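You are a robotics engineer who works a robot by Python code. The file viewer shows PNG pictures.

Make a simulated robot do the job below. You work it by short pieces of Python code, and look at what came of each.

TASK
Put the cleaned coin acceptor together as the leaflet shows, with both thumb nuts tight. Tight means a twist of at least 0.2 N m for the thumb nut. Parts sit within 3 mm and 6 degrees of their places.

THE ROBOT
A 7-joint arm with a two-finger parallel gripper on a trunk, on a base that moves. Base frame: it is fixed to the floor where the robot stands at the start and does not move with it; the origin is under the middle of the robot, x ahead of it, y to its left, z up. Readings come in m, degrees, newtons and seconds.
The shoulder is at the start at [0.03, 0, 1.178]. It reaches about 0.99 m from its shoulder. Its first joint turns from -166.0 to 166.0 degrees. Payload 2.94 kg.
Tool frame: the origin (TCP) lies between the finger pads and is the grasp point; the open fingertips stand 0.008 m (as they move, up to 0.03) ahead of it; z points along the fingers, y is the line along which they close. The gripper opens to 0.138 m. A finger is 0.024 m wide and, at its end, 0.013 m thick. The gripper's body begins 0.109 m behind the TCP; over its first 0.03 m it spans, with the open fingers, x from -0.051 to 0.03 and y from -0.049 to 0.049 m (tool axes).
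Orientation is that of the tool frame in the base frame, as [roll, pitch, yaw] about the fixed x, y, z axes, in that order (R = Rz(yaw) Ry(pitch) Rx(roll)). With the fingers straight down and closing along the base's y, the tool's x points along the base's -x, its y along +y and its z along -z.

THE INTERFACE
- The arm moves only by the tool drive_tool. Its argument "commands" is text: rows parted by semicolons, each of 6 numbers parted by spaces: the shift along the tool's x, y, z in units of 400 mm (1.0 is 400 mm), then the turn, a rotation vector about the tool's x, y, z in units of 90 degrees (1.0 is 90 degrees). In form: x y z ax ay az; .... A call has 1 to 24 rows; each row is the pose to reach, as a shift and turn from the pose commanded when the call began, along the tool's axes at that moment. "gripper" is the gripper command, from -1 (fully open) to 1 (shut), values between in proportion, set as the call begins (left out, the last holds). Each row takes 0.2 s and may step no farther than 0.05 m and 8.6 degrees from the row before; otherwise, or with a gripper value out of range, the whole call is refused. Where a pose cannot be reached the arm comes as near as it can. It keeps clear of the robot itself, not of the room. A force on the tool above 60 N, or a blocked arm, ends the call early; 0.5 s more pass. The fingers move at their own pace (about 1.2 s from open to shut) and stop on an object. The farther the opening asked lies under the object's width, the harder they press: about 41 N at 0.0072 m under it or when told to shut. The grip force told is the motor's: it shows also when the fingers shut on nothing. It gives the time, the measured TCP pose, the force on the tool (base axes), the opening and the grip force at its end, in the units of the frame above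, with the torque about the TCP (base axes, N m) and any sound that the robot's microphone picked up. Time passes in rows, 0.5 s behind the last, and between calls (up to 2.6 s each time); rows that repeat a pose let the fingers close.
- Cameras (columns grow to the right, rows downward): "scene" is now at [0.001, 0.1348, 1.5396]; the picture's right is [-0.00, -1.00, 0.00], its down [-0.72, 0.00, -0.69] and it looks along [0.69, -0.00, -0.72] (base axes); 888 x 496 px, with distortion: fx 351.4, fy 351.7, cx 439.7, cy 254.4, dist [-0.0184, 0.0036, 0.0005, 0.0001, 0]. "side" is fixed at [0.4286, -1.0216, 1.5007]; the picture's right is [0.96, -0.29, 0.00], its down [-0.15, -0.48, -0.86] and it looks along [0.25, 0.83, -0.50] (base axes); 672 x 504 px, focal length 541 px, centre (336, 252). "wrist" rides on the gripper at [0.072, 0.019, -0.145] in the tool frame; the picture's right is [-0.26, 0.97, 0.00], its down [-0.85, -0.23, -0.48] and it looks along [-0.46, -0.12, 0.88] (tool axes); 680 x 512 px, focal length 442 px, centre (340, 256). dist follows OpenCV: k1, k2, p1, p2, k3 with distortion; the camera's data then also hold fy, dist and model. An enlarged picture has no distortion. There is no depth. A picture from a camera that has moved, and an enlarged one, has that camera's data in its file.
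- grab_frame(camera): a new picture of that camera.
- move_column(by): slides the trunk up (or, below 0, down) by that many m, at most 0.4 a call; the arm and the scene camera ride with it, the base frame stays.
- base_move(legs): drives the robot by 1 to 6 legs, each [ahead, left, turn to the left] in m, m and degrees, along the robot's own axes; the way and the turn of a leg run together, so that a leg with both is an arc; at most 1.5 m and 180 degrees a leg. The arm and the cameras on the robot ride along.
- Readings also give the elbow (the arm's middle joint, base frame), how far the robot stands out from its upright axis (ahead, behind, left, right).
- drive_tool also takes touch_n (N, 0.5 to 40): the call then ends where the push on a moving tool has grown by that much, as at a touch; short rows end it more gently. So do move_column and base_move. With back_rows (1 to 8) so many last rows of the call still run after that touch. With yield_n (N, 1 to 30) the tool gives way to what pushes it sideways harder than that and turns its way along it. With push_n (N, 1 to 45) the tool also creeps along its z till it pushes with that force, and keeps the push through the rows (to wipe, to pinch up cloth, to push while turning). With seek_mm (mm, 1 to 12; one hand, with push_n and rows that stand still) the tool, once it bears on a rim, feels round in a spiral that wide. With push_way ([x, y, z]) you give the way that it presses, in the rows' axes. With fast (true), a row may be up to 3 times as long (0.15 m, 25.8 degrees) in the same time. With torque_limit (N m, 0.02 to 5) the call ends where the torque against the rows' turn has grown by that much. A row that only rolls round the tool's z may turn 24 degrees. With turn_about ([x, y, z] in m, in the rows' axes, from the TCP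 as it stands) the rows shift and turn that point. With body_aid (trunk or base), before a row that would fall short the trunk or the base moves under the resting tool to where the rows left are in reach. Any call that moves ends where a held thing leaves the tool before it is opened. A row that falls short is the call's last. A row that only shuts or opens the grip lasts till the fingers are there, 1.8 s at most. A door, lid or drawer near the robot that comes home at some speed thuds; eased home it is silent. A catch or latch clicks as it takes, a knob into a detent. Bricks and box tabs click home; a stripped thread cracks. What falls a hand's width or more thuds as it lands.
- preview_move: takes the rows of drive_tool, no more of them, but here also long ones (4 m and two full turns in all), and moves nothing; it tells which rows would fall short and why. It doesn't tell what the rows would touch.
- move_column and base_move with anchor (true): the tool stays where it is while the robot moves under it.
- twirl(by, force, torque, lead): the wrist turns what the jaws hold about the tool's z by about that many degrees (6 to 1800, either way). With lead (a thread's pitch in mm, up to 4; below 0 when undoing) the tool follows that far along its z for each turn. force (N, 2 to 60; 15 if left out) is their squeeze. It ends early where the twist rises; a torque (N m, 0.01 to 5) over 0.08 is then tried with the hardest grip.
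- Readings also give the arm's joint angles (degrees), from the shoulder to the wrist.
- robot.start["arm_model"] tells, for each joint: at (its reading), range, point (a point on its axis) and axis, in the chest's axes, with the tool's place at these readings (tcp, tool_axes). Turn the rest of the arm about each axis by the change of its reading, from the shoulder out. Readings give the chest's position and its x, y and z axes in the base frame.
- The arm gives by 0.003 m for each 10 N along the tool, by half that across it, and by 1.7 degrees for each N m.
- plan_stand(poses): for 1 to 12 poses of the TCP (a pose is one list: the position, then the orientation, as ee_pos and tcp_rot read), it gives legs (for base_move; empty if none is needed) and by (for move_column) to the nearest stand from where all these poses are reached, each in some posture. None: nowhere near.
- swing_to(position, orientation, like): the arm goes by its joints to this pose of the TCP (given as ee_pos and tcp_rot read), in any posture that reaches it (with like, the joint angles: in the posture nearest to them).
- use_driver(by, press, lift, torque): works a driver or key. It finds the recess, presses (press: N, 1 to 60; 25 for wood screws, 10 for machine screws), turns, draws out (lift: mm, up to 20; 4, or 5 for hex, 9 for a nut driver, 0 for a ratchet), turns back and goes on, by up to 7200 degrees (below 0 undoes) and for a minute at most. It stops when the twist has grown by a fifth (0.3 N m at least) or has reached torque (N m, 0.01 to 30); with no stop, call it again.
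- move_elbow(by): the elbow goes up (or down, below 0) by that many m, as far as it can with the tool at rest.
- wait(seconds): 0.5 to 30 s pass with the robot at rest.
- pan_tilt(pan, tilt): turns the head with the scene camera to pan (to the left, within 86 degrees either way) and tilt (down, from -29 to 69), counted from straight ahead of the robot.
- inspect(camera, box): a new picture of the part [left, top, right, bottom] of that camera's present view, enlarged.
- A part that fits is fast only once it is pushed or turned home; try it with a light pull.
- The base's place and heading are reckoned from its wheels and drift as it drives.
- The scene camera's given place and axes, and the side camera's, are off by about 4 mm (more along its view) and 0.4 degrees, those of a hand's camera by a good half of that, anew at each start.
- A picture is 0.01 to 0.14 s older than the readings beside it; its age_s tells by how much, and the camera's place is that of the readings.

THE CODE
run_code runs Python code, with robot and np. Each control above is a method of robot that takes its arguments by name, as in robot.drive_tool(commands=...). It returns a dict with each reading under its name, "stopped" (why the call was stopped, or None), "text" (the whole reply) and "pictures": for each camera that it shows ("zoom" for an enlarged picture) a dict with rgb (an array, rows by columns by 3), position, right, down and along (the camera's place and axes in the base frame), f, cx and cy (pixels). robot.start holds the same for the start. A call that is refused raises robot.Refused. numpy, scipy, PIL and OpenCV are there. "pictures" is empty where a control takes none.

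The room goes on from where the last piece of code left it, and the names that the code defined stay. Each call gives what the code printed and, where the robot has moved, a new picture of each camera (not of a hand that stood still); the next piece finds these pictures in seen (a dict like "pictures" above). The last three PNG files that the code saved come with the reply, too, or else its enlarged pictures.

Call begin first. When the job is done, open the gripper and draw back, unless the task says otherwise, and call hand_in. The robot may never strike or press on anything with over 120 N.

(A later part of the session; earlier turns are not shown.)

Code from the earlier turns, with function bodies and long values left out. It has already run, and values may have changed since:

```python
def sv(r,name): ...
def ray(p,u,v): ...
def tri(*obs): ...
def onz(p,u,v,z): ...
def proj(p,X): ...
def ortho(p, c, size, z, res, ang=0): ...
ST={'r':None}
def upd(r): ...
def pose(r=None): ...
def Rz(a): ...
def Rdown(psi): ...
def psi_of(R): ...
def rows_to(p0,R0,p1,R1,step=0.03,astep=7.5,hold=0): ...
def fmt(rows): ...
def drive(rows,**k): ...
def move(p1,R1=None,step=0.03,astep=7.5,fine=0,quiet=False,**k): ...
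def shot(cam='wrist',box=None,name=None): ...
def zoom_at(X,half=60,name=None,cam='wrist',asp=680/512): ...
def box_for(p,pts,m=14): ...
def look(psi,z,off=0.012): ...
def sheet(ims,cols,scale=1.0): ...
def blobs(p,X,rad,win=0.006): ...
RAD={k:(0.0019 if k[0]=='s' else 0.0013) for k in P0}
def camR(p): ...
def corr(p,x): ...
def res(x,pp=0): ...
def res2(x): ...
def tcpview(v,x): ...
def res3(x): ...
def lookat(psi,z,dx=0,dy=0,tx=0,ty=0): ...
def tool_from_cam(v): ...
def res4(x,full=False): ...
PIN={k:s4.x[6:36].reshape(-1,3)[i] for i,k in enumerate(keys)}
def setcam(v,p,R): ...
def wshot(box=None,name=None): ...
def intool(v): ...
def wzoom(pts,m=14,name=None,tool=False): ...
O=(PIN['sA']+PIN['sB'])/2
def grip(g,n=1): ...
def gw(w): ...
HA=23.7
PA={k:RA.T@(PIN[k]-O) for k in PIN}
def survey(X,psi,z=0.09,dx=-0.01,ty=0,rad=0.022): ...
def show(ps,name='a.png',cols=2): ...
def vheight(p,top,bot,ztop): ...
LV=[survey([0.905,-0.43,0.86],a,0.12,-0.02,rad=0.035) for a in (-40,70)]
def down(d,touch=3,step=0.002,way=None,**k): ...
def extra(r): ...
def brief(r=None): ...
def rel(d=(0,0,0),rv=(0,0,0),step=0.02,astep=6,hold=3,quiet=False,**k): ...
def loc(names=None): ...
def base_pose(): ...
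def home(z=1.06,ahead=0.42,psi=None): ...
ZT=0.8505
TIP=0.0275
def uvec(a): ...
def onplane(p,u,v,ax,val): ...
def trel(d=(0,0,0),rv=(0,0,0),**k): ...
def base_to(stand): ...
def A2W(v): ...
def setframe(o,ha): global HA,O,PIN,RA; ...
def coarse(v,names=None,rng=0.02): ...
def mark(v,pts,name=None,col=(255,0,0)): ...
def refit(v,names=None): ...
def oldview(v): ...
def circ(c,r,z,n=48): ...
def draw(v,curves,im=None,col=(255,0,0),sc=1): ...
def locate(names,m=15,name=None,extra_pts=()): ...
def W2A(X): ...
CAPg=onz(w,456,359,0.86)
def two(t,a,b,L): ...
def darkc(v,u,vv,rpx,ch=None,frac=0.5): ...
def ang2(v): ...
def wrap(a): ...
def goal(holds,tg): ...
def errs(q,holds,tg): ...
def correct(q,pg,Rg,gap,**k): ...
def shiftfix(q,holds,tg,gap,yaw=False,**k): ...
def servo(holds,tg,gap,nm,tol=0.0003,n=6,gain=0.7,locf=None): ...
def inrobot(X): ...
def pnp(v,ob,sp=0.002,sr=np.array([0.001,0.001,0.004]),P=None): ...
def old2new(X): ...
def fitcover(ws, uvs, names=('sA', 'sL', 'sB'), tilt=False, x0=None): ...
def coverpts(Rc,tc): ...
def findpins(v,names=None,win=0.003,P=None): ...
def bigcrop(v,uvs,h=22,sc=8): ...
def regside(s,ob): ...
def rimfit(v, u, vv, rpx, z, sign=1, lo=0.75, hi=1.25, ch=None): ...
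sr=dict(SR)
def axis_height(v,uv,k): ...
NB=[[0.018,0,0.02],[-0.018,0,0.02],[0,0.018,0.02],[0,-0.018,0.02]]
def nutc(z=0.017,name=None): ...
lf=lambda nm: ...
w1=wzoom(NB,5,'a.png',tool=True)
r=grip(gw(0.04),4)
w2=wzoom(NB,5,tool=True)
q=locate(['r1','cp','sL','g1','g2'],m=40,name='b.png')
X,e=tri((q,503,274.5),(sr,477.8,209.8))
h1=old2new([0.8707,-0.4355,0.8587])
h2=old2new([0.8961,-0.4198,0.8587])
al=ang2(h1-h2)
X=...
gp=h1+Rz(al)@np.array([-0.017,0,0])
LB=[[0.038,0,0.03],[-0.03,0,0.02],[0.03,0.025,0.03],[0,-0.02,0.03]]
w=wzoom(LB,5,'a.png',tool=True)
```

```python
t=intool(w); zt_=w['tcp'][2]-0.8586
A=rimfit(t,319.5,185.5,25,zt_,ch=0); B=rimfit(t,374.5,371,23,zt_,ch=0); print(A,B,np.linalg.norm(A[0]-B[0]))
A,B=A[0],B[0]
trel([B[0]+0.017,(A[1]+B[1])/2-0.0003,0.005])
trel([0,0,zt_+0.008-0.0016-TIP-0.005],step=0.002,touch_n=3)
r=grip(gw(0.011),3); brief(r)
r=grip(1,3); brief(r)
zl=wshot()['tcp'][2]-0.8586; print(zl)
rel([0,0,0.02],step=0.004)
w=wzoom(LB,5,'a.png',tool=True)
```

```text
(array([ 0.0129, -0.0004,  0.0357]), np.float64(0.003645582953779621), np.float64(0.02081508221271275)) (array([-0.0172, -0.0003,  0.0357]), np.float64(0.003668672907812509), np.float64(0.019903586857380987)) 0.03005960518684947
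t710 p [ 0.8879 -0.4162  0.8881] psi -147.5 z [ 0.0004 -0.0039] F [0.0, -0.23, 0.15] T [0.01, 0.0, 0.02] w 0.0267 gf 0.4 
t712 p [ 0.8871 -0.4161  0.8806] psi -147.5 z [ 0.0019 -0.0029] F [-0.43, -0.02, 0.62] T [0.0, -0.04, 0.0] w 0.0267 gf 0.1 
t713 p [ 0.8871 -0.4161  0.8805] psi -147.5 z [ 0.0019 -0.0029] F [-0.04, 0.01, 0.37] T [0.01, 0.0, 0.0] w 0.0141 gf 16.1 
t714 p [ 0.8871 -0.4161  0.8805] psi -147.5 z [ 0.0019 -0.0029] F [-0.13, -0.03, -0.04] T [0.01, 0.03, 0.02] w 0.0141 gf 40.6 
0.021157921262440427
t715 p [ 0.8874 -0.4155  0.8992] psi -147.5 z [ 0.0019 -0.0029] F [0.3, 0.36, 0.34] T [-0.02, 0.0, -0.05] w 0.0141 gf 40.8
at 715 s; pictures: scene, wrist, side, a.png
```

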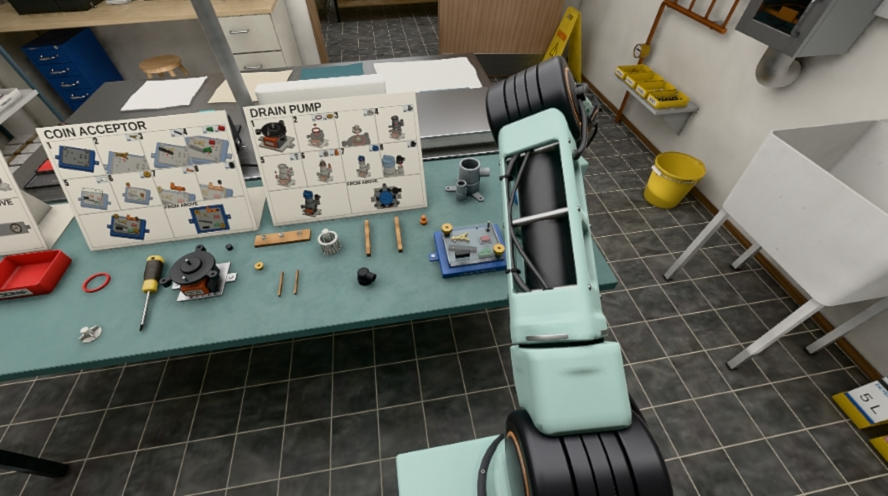

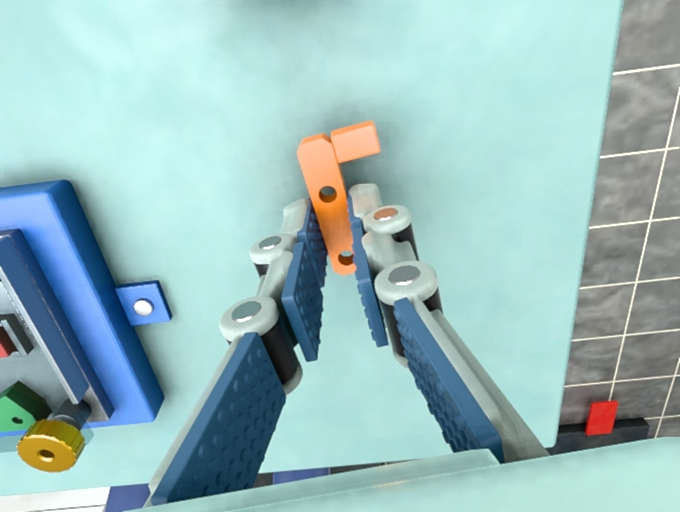

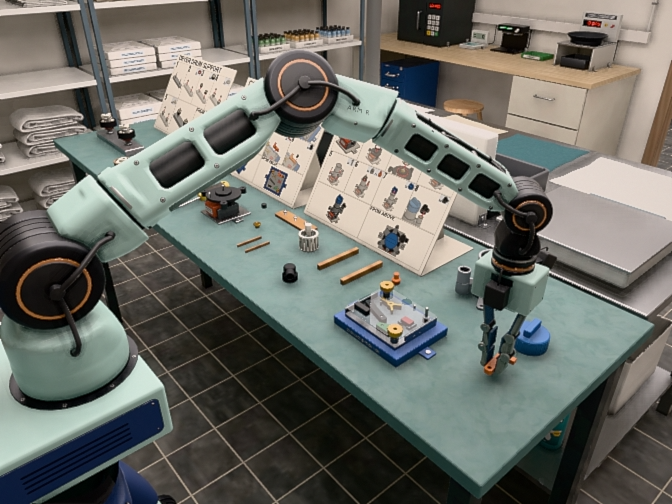

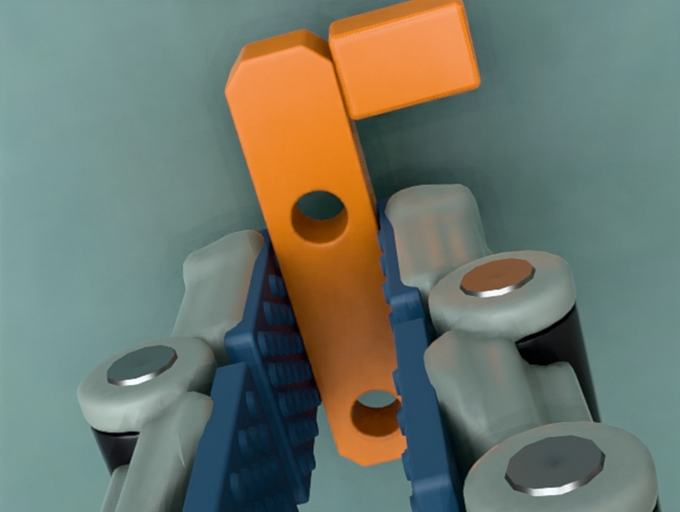

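```python
t=intool(w); z=0.0213
A=rimfit(t,319.5,216.5,27,z,ch=0,lo=0.85,hi=1.15); B=rimfit(t,377,413.5,25,z,ch=0,lo=0.8,hi=1.15); print(A,B,np.linalg.norm(A[0]-B[0]))
holdL=[A[0]+[0,0,0.008],B[0]+[0,0,0.008]]
tg=[np.r_[PIN['lp'][:2],0.9102],np.r_[PIN['sL'][:2],0.9102]]
pg,Rg=goal(holdL,tg); print(pg,psi_of(Rg))
p,R=pose(); move([p[0],p[1],0.985],R)
move([0.85,-0.35,0.985],-105); move([pg[0],pg[1],0.98],Rg); move(pg+[0,0,0.015],Rg,step=0.01); rel()
nm=['r1','r2','cp','c1','g1','g2']
lf=lambda nm: locate(nm,m=15,extra_pts=[PIN['sL']])
q=locate(nm,name='a.png',extra_pts=[PIN['sL']]); errs(q,holdL,tg)
s=shot('side',[365,270,477,354],'b.png')
```

```text
(array([0.0136, 0.0001, 0.0213]), np.float64(0.0036635289032774373), np.float64(0.027302419346569507)) (array([-0.0165, -0.    ,  0.0213]), np.float64(0.003730612060512618), np.float64(0.03594732400399847)) 0.030119863097363156
[ 0.8155 -0.2642  0.9395] -65.50971148697384
t716 p [ 0.8883 -0.4162  0.986 ] psi -147.5 z [ 0.0004 -0.0039] F [-0.3, -0.7, 0.5] T [0.02, 0.02, -0.01] w 0.0141 gf 40.9 
t718 p [ 0.8489 -0.3505  0.9842] psi -104.7 z [-0.0008  0.0038] F [-0.6, 0.0, 0.1] T [0.02, 0.05, 0.01] w 0.0141 gf 40.6 
t720 p [ 0.816  -0.2636  0.9811] psi -65.6 z [-0.0007  0.0016] F [-0.4, 0.0, 0.2] T [-0.02, 0.01, -0.01] w 0.0141 gf 40.5 
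t721 p [ 0.8161 -0.2649  0.9541] psi -65.7 z [-0.0007  0.0016] F [0.1, -1.0, -0.4] T [-0.01, -0.02, -0.04] w 0.0141 gf 41.1 
t722 p [ 0.816  -0.2647  0.9545] psi -65.7 z [0.0009 0.0023] F [-0.02, 0.12, 0.08] T [0.02, 0.05, -0.01] w 0.0141 gf 40.8 
pins ['r1', 'r2', 'cp', 'c1', 'g1', 'g2'] rms 0.026 dx [-1.5143 -0.7032 -0.9173] [ 0.0201  0.0004 -0.0811]
err (acceptor axes, mm) [ 0.34 -1.58 14.19] [ 0.26 -1.69 14.13] tilt [-0.01  0.14]
at 722 s; pictures: scene, wrist, side, a.png, b.png
```

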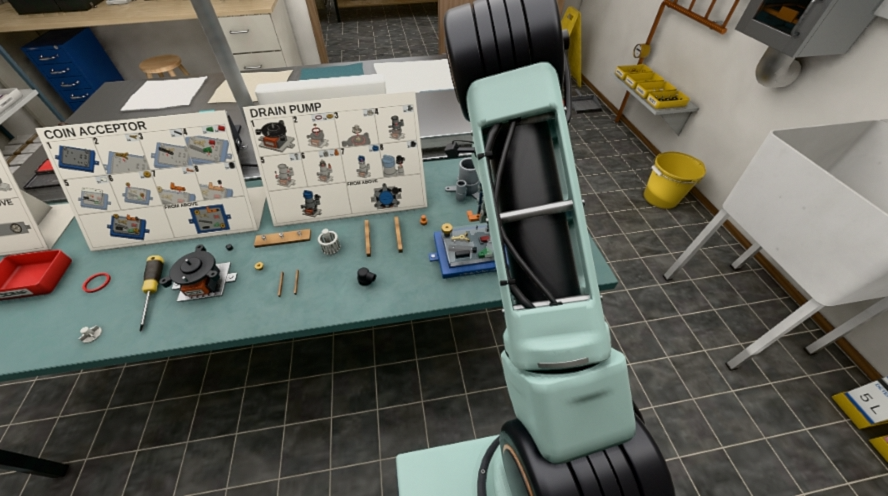

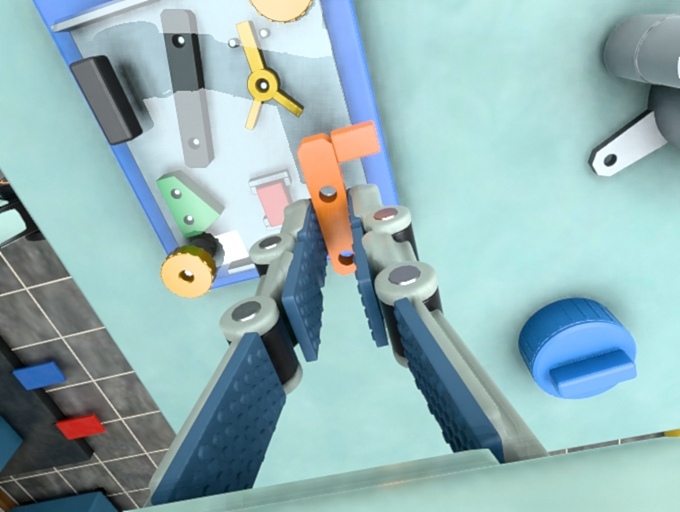

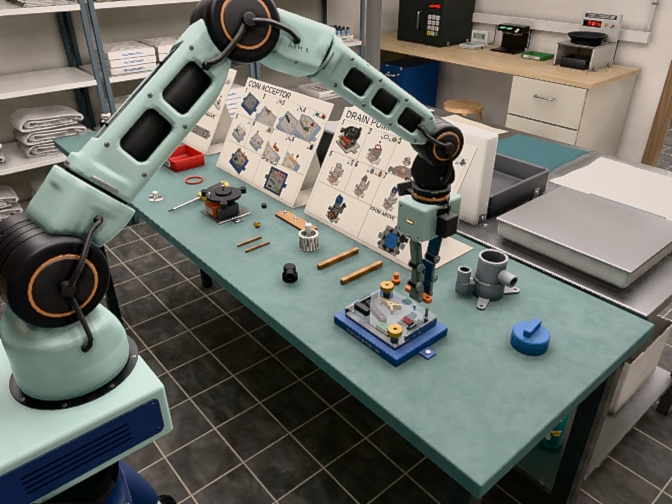

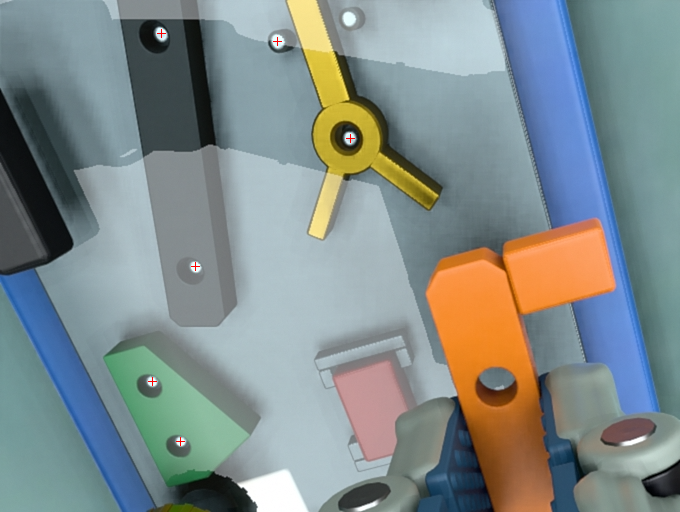

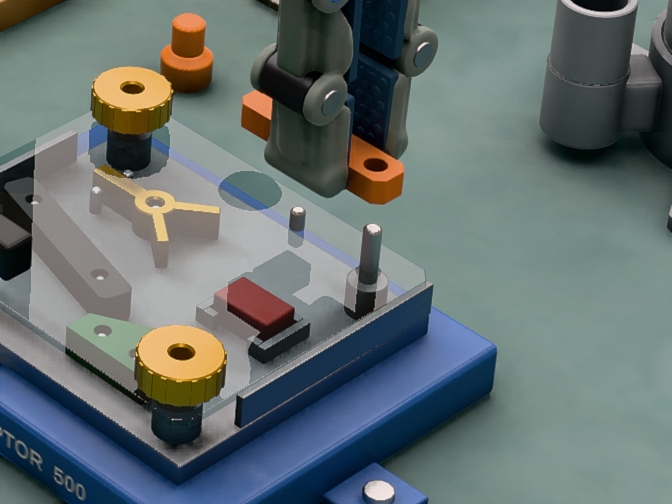

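```python
shiftfix(q,holdL,tg,0.007)
q=servo(holdL,tg,0.002,nm,tol=0.0003,gain=0.6,locf=lf)
r=down(0.009,3,0.0006)
q=lf(nm); errs(q,holdL,tg)
if not r['stopped']:
    r=down(0.012,3,0.0006)
    q=lf(nm); errs(q,holdL,tg)
w=wzoom(LB,5,'a.png',tool=True)
s=shot('side',[365,270,477,354],'b.png')
```

```text
t723 p [ 0.8168 -0.2644  0.9468] psi -65.7 z [0.0009 0.0023] F [-0.09, 0.02, -0.63] T [0.02, -0.01, 0.0] w 0.0141 gf 40.7 
pins ['r1', 'r2', 'cp', 'c1', 'g1', 'g2'] rms 0.034 dx [-1.1615 -0.3002 -0.2134] [ 0.0278  0.0027 -0.0393]
err (acceptor axes, mm) [-0.1   0.24  7.37] [-0.17  0.14  7.33] tilt [-0.01  0.08]
pins ['r1', 'r2', 'cp', 'c1', 'g1', 'g2'] rms 0.028 dx [-1.2893 -1.4932 -0.6203] [ 0.025  -0.0034 -0.0529]
err (acceptor axes, mm) [-0.05  0.12  1.91] [-0.12  0.01  1.87] tilt [-0.03  0.06]
t728 p [ 0.8175 -0.2637  0.9315] psi -65.7 z [-0.0007  0.0016] F [1.0, -0.1, 0.3] T [-0.02, 0.01, 0.03] w 0.0141 gf 41.2 
pins ['r1', 'r2', 'cp', 'c1', 'g1', 'g2'] rms 0.028 dx [-1.5762 -0.6695  0.1507] [ 0.0324 -0.0023 -0.0322]
err (acceptor axes, mm) [ 0.43  0.14 -7.55] [ 0.36  0.03 -7.61] tilt [-0.04  0.1 ]
  >> stopped in row 21: the force on the tool changed by as much as was asked; the commanded pose now lies on the row's line, as far along as the tool got
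t732 p [ 0.8164 -0.2639  0.9221] psi -65.7 z [-0.0007  0.0016] F [0.2, 0.7, 0.2] T [-0.02, -0.02, -0.04] w 0.0141 gf 40.9 STOP
pins ['r1', 'r2', 'cp', 'c1', 'g1', 'g2'] rms 0.024 dx [-1.1517 -0.7433  0.1731] [ 0.0223 -0.0007 -0.0423]
err (acceptor axes, mm) [  0.27  -0.26 -17.19] [  0.19  -0.37 -17.27] tilt [-0.04  0.14]
at 733 s; pictures: scene, wrist, side, a.png, b.png
```

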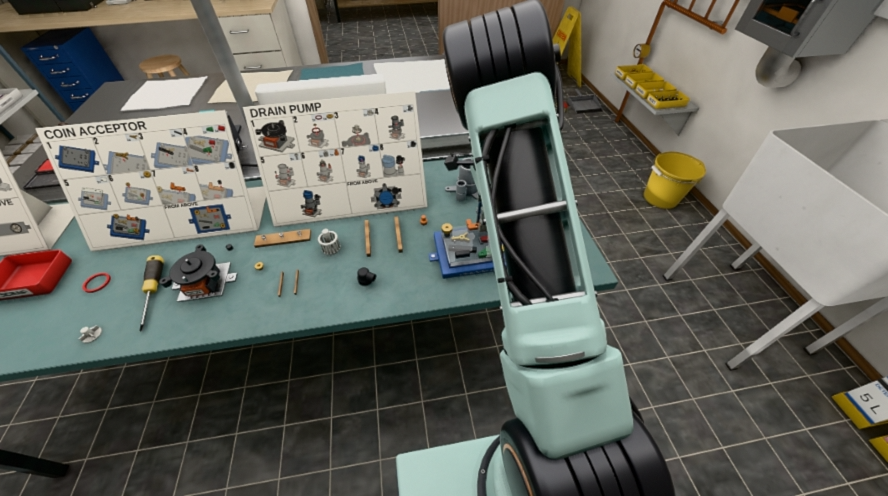

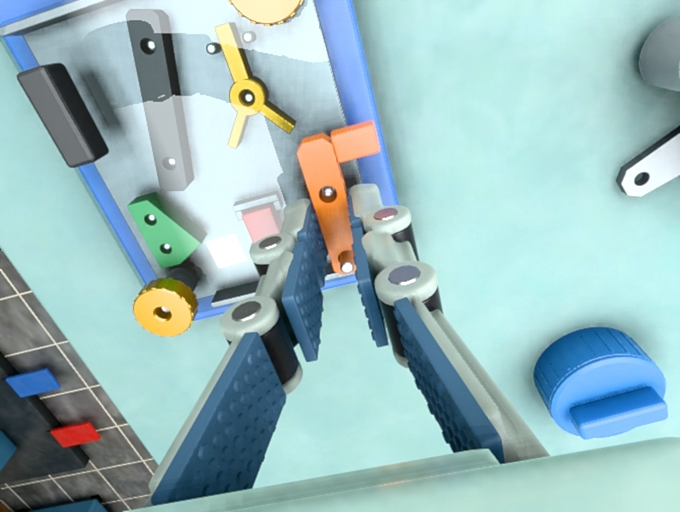

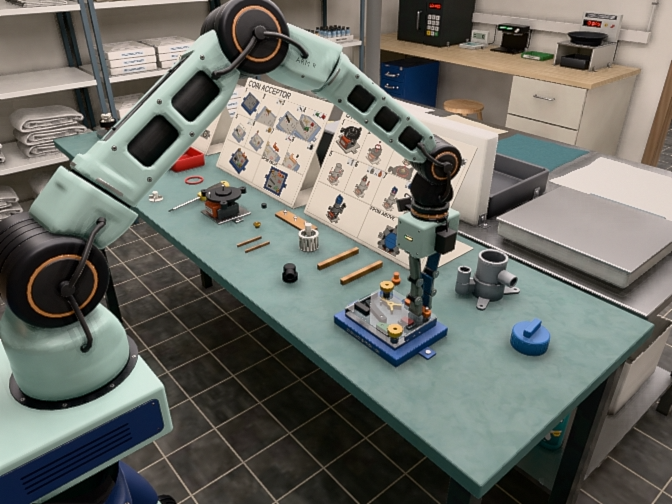

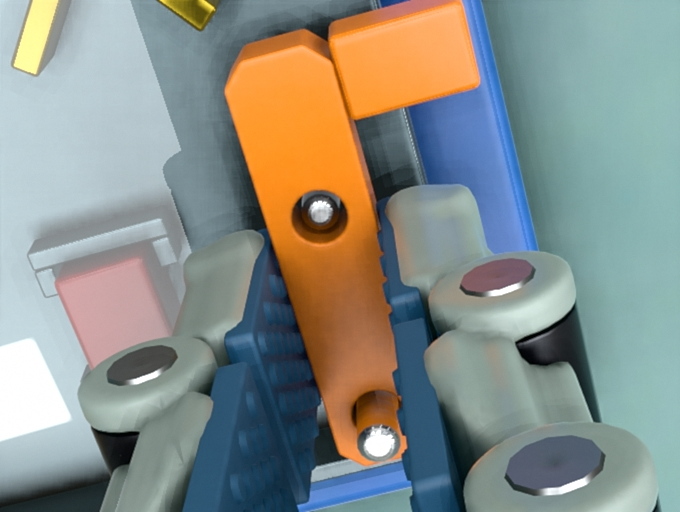

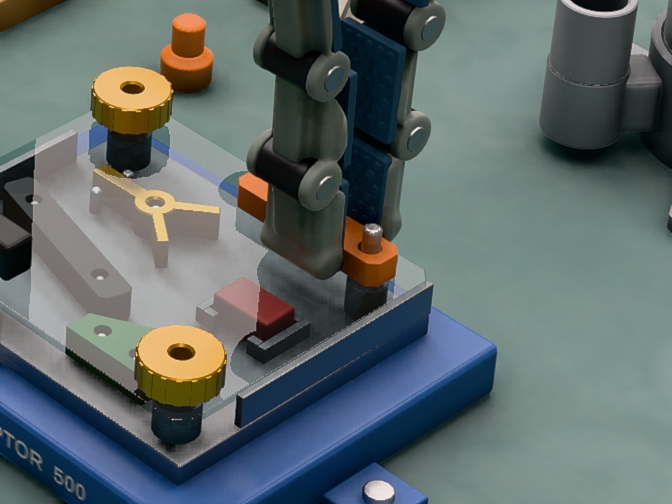

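```python
r=grip(gw(0.021),4); brief(r)
rel([0,0,0.035],step=0.004)
grip(gw(0.06),2)
rel([0,0,0.03])
s=shot('side',[345,270,457,354],'b.png')
move(A2W([0.0,-0.05,1.03]),HA-30); home()
r=upd(robot.base_move(legs=[[0.08,0.52,0]])); extra(r); print(r['robot x, y, heading'])
b,h=base_pose()
move([CAPg[0]-0.05,CAPg[1]-0.022,1.03],h); rel()
wA=wshot(name='a.png'); print(proj(wA,CAPg))
```

```text
t734 p [ 0.8164 -0.2639  0.9221] psi -65.3 z [-0.0016 -0.0007] F [-0.1, 0.11, 0.19] T [-0.02, -0.03, -0.04] w 0.0212 gf 0.3 
t736 p [ 0.8174 -0.2625  0.957 ] psi -65.3 z [-0.0016 -0.0007] F [0.0, -0.26, 0.4] T [-0.03, 0.03, 0.02] w 0.0212 gf 0.1 
t738 p [ 0.8158 -0.2637  0.9862] psi -65.3 z [-0.0016 -0.0007] F [-0.17, -0.12, 0.55] T [-0.01, 0.03, 0.01] w 0.0607 gf 0.5 
t741 p [ 0.7183 -0.2705  1.0289] psi -5.5 z [ 0.0033 -0.0021] F [-0.5, -0.4, -0.1] T [-0.01, 0.02, -0.01] w 0.0607 gf 0.2 
t743 p [ 0.6196 -0.2603  1.0612] psi 25.2 z [-0.0017 -0.0046] F [0.5, -0.6, -0.3] T [-0.01, -0.02, 0.01] w 0.06 gf 0.1 
[0.096, 0.0603, 25.2]
t750 p [0.5703 0.3247 1.0311] psi 25.1 z [-0.0031  0.0024] F [-0.1, -0.2, -1.1] T [0.01, 0.02, -0.01] w 0.0601 gf 0.0 
t750 p [0.5702 0.3244 1.0311] psi 25.1 z [-0.0031  0.0024] F [0.11, -0.17, -0.22] T [0.01, -0.02, 0.03] w 0.0601 gf 0.1 
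[354.8805 206.0511]
at 750 s; pictures: scene, wrist, side, b.png, a.png
```

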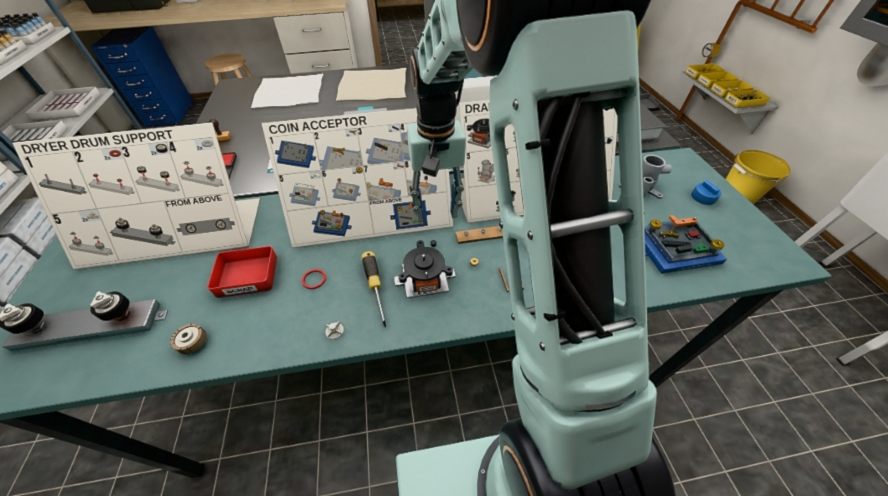

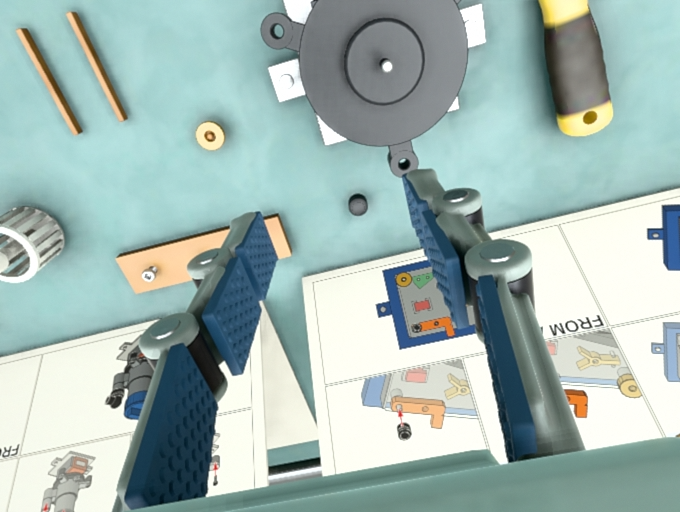

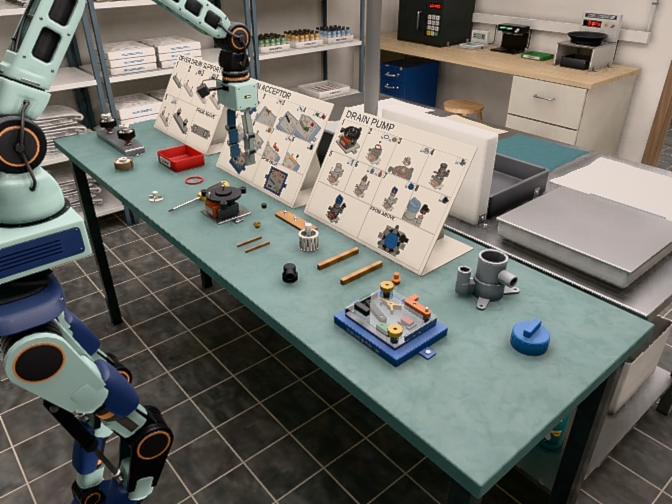

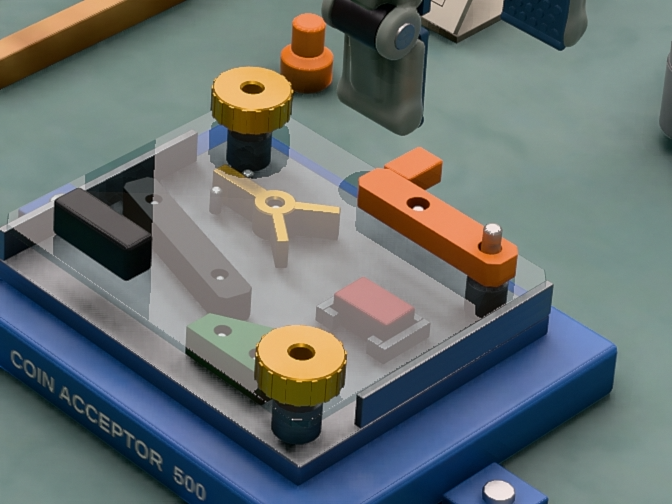

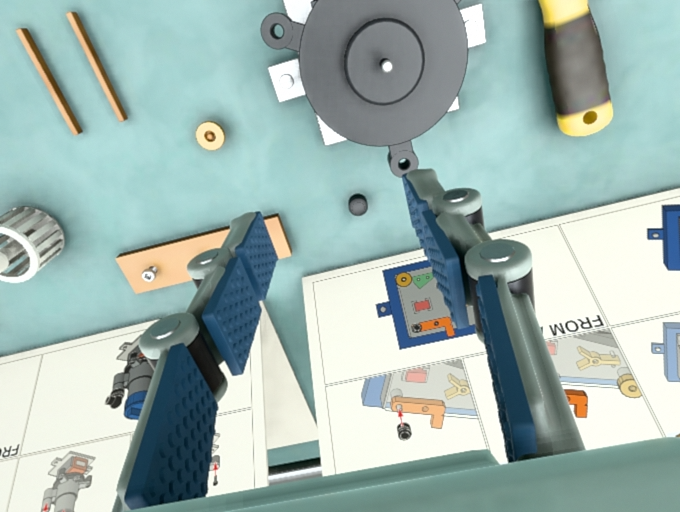

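```python
l8=wshot([365,375,470,454]); cA_=wzoom([CAPg],20)
move([CAPg[0]-0.035,CAPg[1]-0.07,1.02],h+45); rel()
wB=wshot(name='b.png'); cB_=wzoom([CAPg],20)
show([cA_,cB_,l8])
```

```text
t753 p [0.5838 0.2793 1.02  ] psi 70.3 z [0.0039 0.0005] F [0.7, -0.3, 0.2] T [0.0, -0.01, 0.0] w 0.0604 gf 0.2 
t753 p [0.5838 0.2794 1.02  ] psi 70.3 z [0.0039 0.0005] F [-0.04, 0.31, -0.18] T [0.02, 0.0, -0.02] w 0.0604 gf 0.6
at 753 s; pictures: scene, wrist, side, b.png, a.png
```

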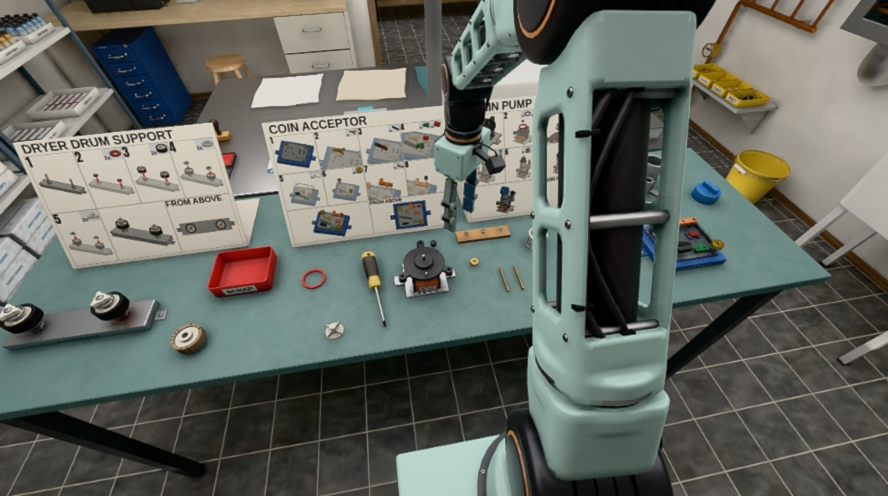

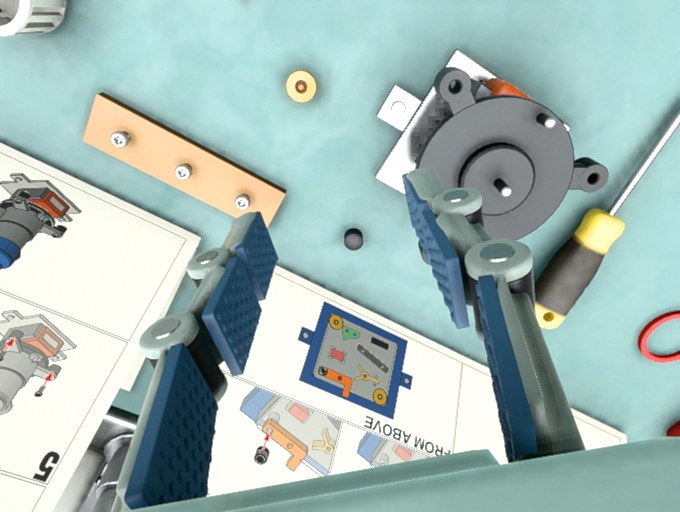

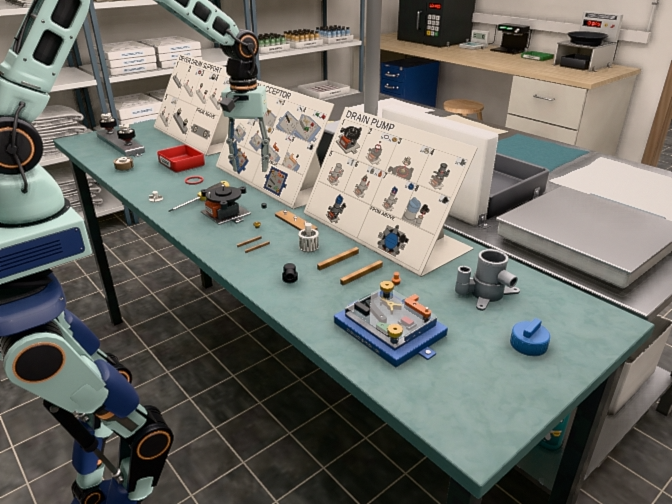

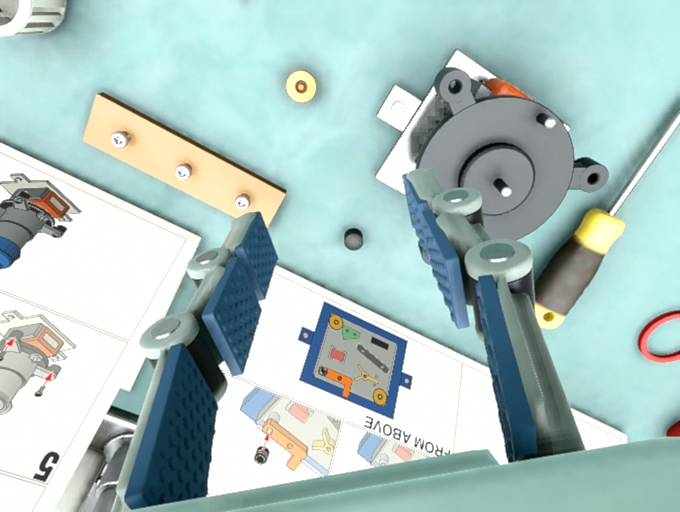

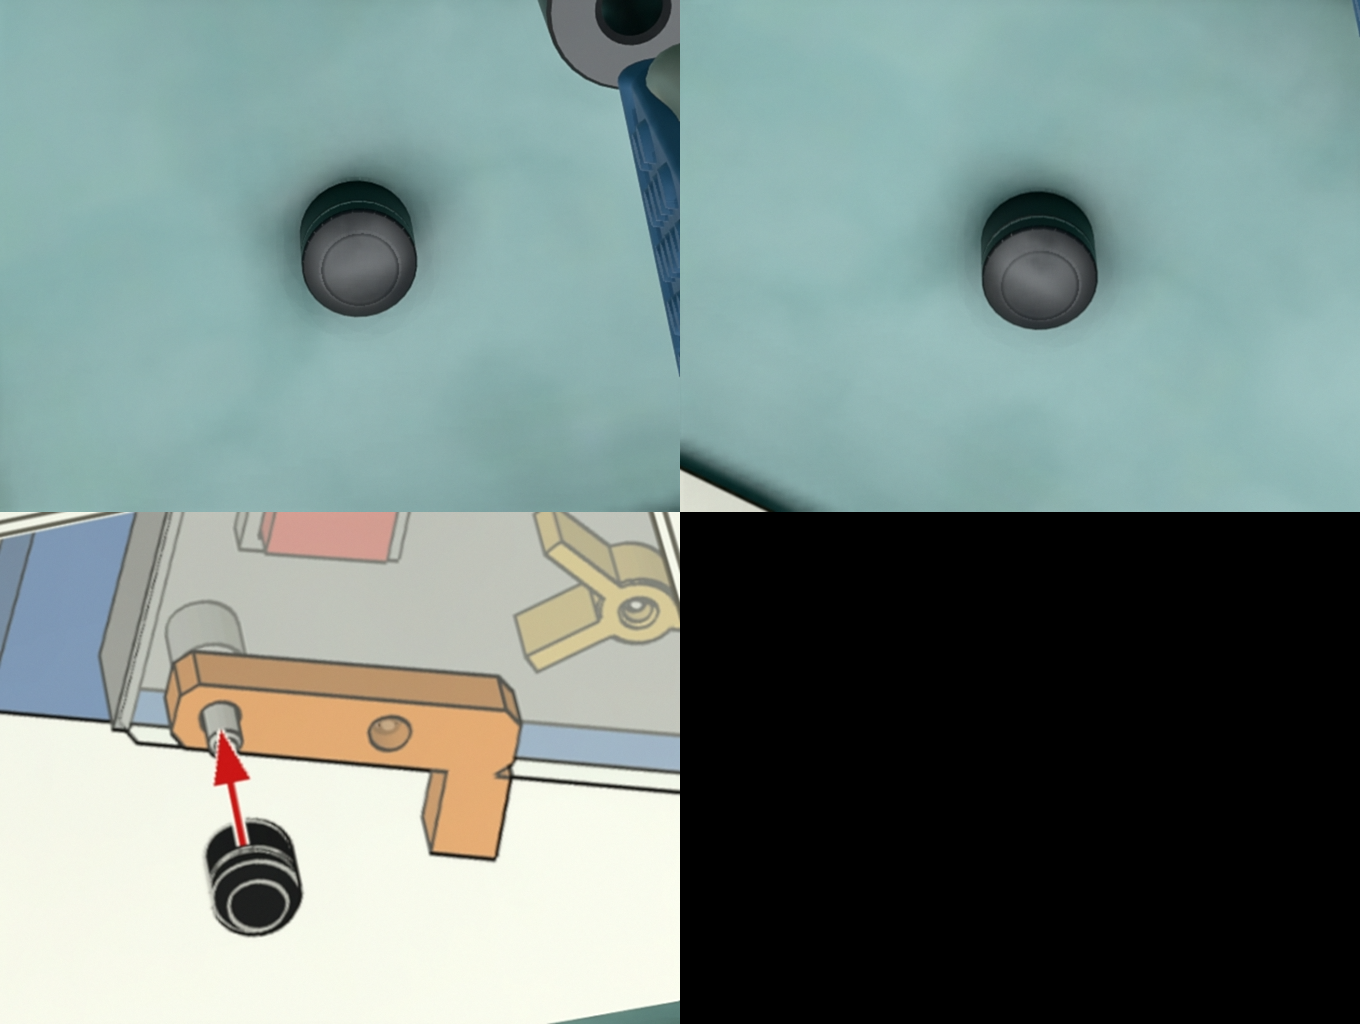

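```python
CAP,e=tri((cA_,360,269),(cB_,1040-680,285)); print(CAP,e)
def loc_(X): return np.round(Rz(-h)@(np.array(X)-[CAP[0],CAP[1],0])*1000,1)
for n,a,b in [('shaft',(387,66),(505,191)),('lugL',(277,30),(454,87)),('leafcorner',(303,279),(None,None)),('nutpic',(404,279),(336,322)),('cap8',(405,433),(261,457)),('screw',(149,274),(183,172))]:
    if b[0] is None: print(n,loc_(onz(wA,*a,0.851))); continue
    X,e=tri((wA,*a),(wB,*b)); print(n,loc_(X),np.round(e,4))
zl_=tri((wA,277,30),(wB,454,87))[0][2]
print('far lug',loc_(onz(wA,403,163,zl_)),loc_(onz(wA,388,165,zl_)),'disc',loc_(onz(wA,375,146,zl_)),'plate',loc_(onz(wA,326,145,0.854)),'board',loc_(onz(wA,291,256,0.858)),loc_(onz(wA,281,216,0.858)))
print('dia',np.linalg.norm(onz(cA_,302,264,CAP[2]-0.002)-onz(cA_,417,264,CAP[2]-0.002)),'inner ring',np.linalg.norm(onz(cA_,321.5,269,CAP[2])-onz(cA_,398.5,269,CAP[2])))
o,d=ray(cA_,358,180); 
for z in (0.850,0.851): X=onz(cA_,358,180,z); print(np.linalg.norm((X-CAP)[:2]))
```

```text
[0.6182 0.3497 0.8664] [5.769437426109075e-07, 5.769437426843926e-07]
shaft [-98.3  37.2 933.4] [0.0001 0.0001]
lugL [-128.4  -14.   911. ] [0.0005 0.0005]
leafcorner [ 57.5 -62.8 851. ]
nutpic [ 63.2  20.9 878.8] [0. 0.]
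cap8 [119.2  -3.  975.2] [0.0001 0.0001]
screw [ -32.6 -116.9  962.9] [0.0005 0.0005]
far lug [-39.4  36.6 911. ] [-40.6  27.4 911. ] disc [-54.2  22.4 911. ] plate [-49.  -11.1 854. ] board [ 29.9 -63.8 858. ] [ -6.  -60.1 858. ]
dia 0.01464654445859364 inner ring 0.009753508340908497
0.005828262533548395
0.006195330399908309
at 753 s; pictures: none, as the robot has not moved
```

```python
grip(gw(0.027),2)
move([CAP[0]-0.01,CAP[1]-0.005,1.0],h); move([CAP[0],CAP[1],0.96],h,step=0.015)
move([CAP[0],CAP[1],0.90],h,step=0.008,touch_n=5); rel()
CB=[[0.016,0,0.04],[-0.014,0,0.025],[0,0.018,0.03],[0,-0.018,0.03]]
w=wzoom(CB,5,'a.png',tool=True); print(w['tcp'])
s=zoom_at(CAP,42,'b.png','scene')
```

```text
t756 p [0.6097 0.3446 0.9992] psi 25.0 z [ 0.0061 -0.0049] F [0.5, 0.6, -0.1] T [0.01, 0.01, 0.02] w 0.0271 gf 0.1 
t758 p [0.6174 0.3495 0.9589] psi 25.6 z [-0.007   0.0025] F [-0.4, 1.1, 0.5] T [-0.04, -0.01, 0.02] w 0.0271 gf 0.9 
t761 p [0.6186 0.3501 0.9005] psi 25.1 z [-0.0046  0.0017] F [-0.4, -0.2, 0.0] T [0.0, 0.01, 0.05] w 0.0271 gf 0.1 
t762 p [0.6187 0.3501 0.9006] psi 25.1 z [-0.0046  0.0017] F [0.05, -0.11, 0.15] T [0.01, 0.0, 0.02] w 0.0271 gf 0.0 
[0.619  0.3501 0.9016]
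at 762 s; pictures: scene, wrist, side, a.png, b.png
```

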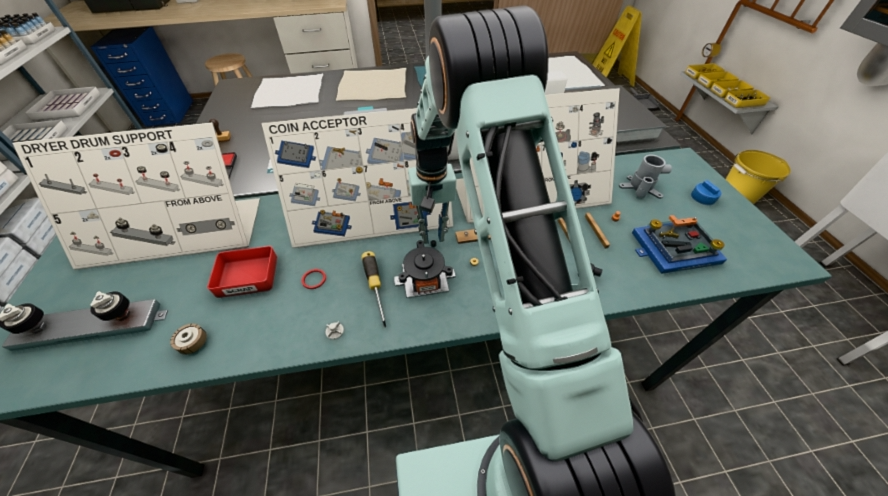

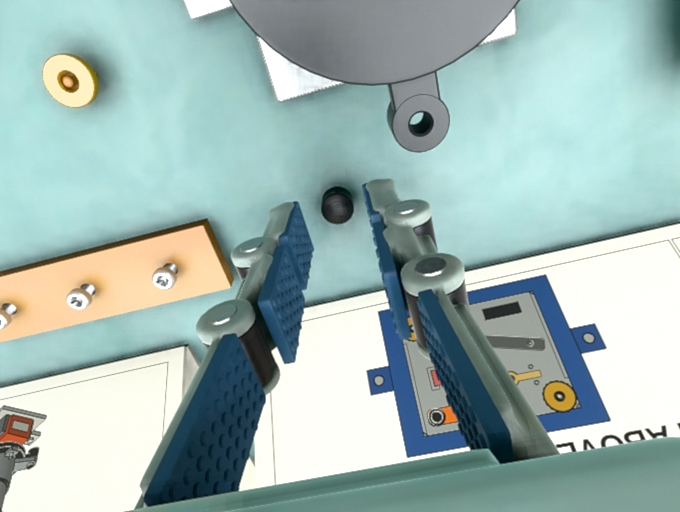

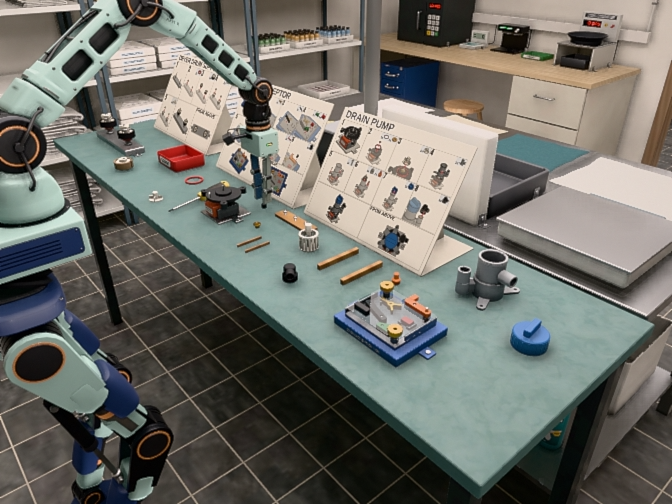

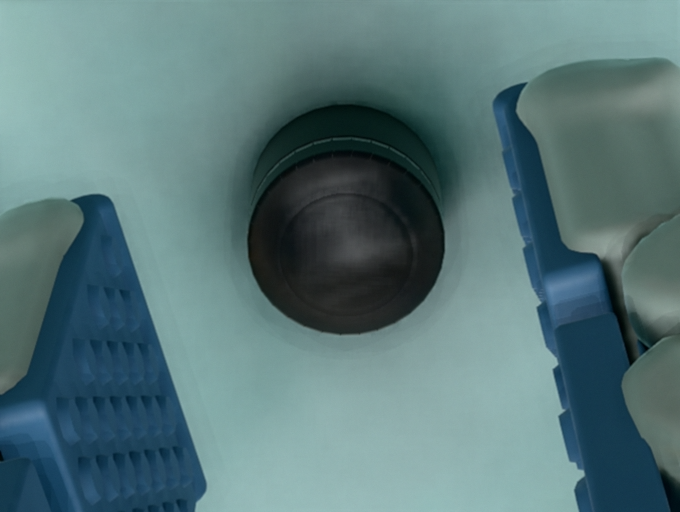

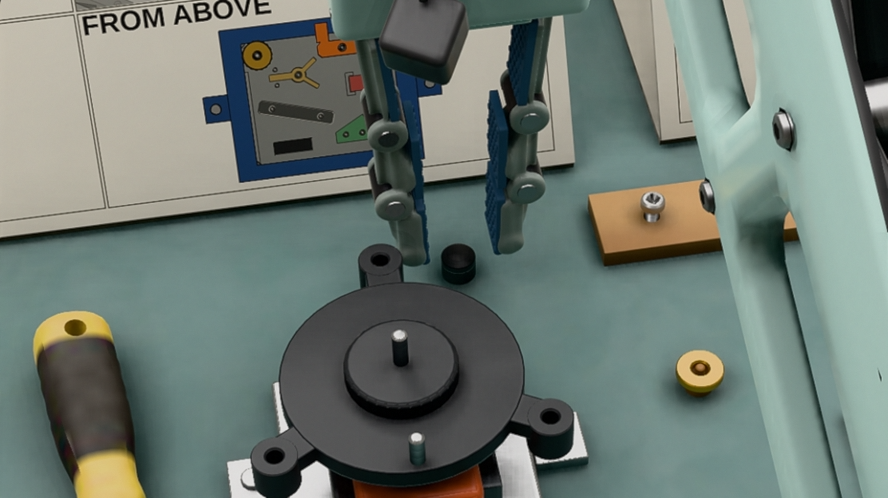

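```python
t=intool(w); zb=0.9012-ZT
def capfit(t,uv_near,zb,uv_rim,rad=0.0073):
    X=onplane(t,*uv_near,2,zb); dv=(X-t['position'])[:2]; dv/=np.linalg.norm(dv); c=X[:2]+rad*dv
    o,d=ray(t,*uv_rim); s_=((np.r_[c,0]-o)[:2]@d[:2])/(d[:2]@d[:2]); Y=o+s_*d
    return c,zb-Y[2],Y
c,hh,Y=capfit(t,(347,103),zb,(346,243)); print(c,hh,Y,np.linalg.norm(onplane(t,248,243,2,Y[2])-onplane(t,444.5,243,2,Y[2])))
print('top',capfit(t,(347,103),zb,(347,253))[1])
trel([c[0],c[1]-0.0003,0.006])
trel([0,0,zb-0.003-TIP-0.006],step=0.002,touch_n=3)
r=grip(gw(0.011),3); brief(r)
r=grip(1,3); brief(r)
w0=wshot(); zcap=w0['tcp'][2]-ZT; print(zcap)
rel([0,0,0.02],step=0.004)
CB2=[[0.016,0,0.03],[-0.012,0,0.015],[0,0.015,0.025],[0,-0.015,0.025]]
w=wzoom(CB2,5,'a.png',tool=True)
s=zoom_at(CAP+[0,0,0.02],42,'b.png','scene')
```

```text
[-0.0012  0.0001] 0.010489976042326682 [-0.0012  0.0001  0.0402] 0.014759041804406358
top 0.012425126246567109
t763 p [0.6195 0.3503 0.8953] psi 25.1 z [-0.0046  0.0017] F [-0.27, -0.03, 0.17] T [-0.02, -0.01, -0.02] w 0.0271 gf 0.2 
t765 p [0.6209 0.3501 0.8811] psi 25.1 z [-0.0046  0.0017] F [-0.25, -0.12, 0.15] T [-0.03, 0.01, 0.0] w 0.0271 gf 0.0 
t766 p [0.6209 0.3501 0.8811] psi 25.1 z [-0.0046  0.0017] F [0.05, 0.19, 0.31] T [-0.01, 0.0, 0.05] w 0.0149 gf 15.7 
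t767 p [0.6209 0.3501 0.8811] psi 25.1 z [-0.0046  0.0017] F [0.12, 0.15, 0.09] T [0.0, -0.02, 0.0] w 0.0149 gf 41.0 
0.03131605642260493
t769 p [0.6192 0.3497 0.8997] psi 25.1 z [-0.0031  0.0024] F [-0.12, -0.2, -0.21] T [0.0, 0.02, 0.0] w 0.0149 gf 40.4
at 769 s; pictures: scene, wrist, side, a.png, b.png
```

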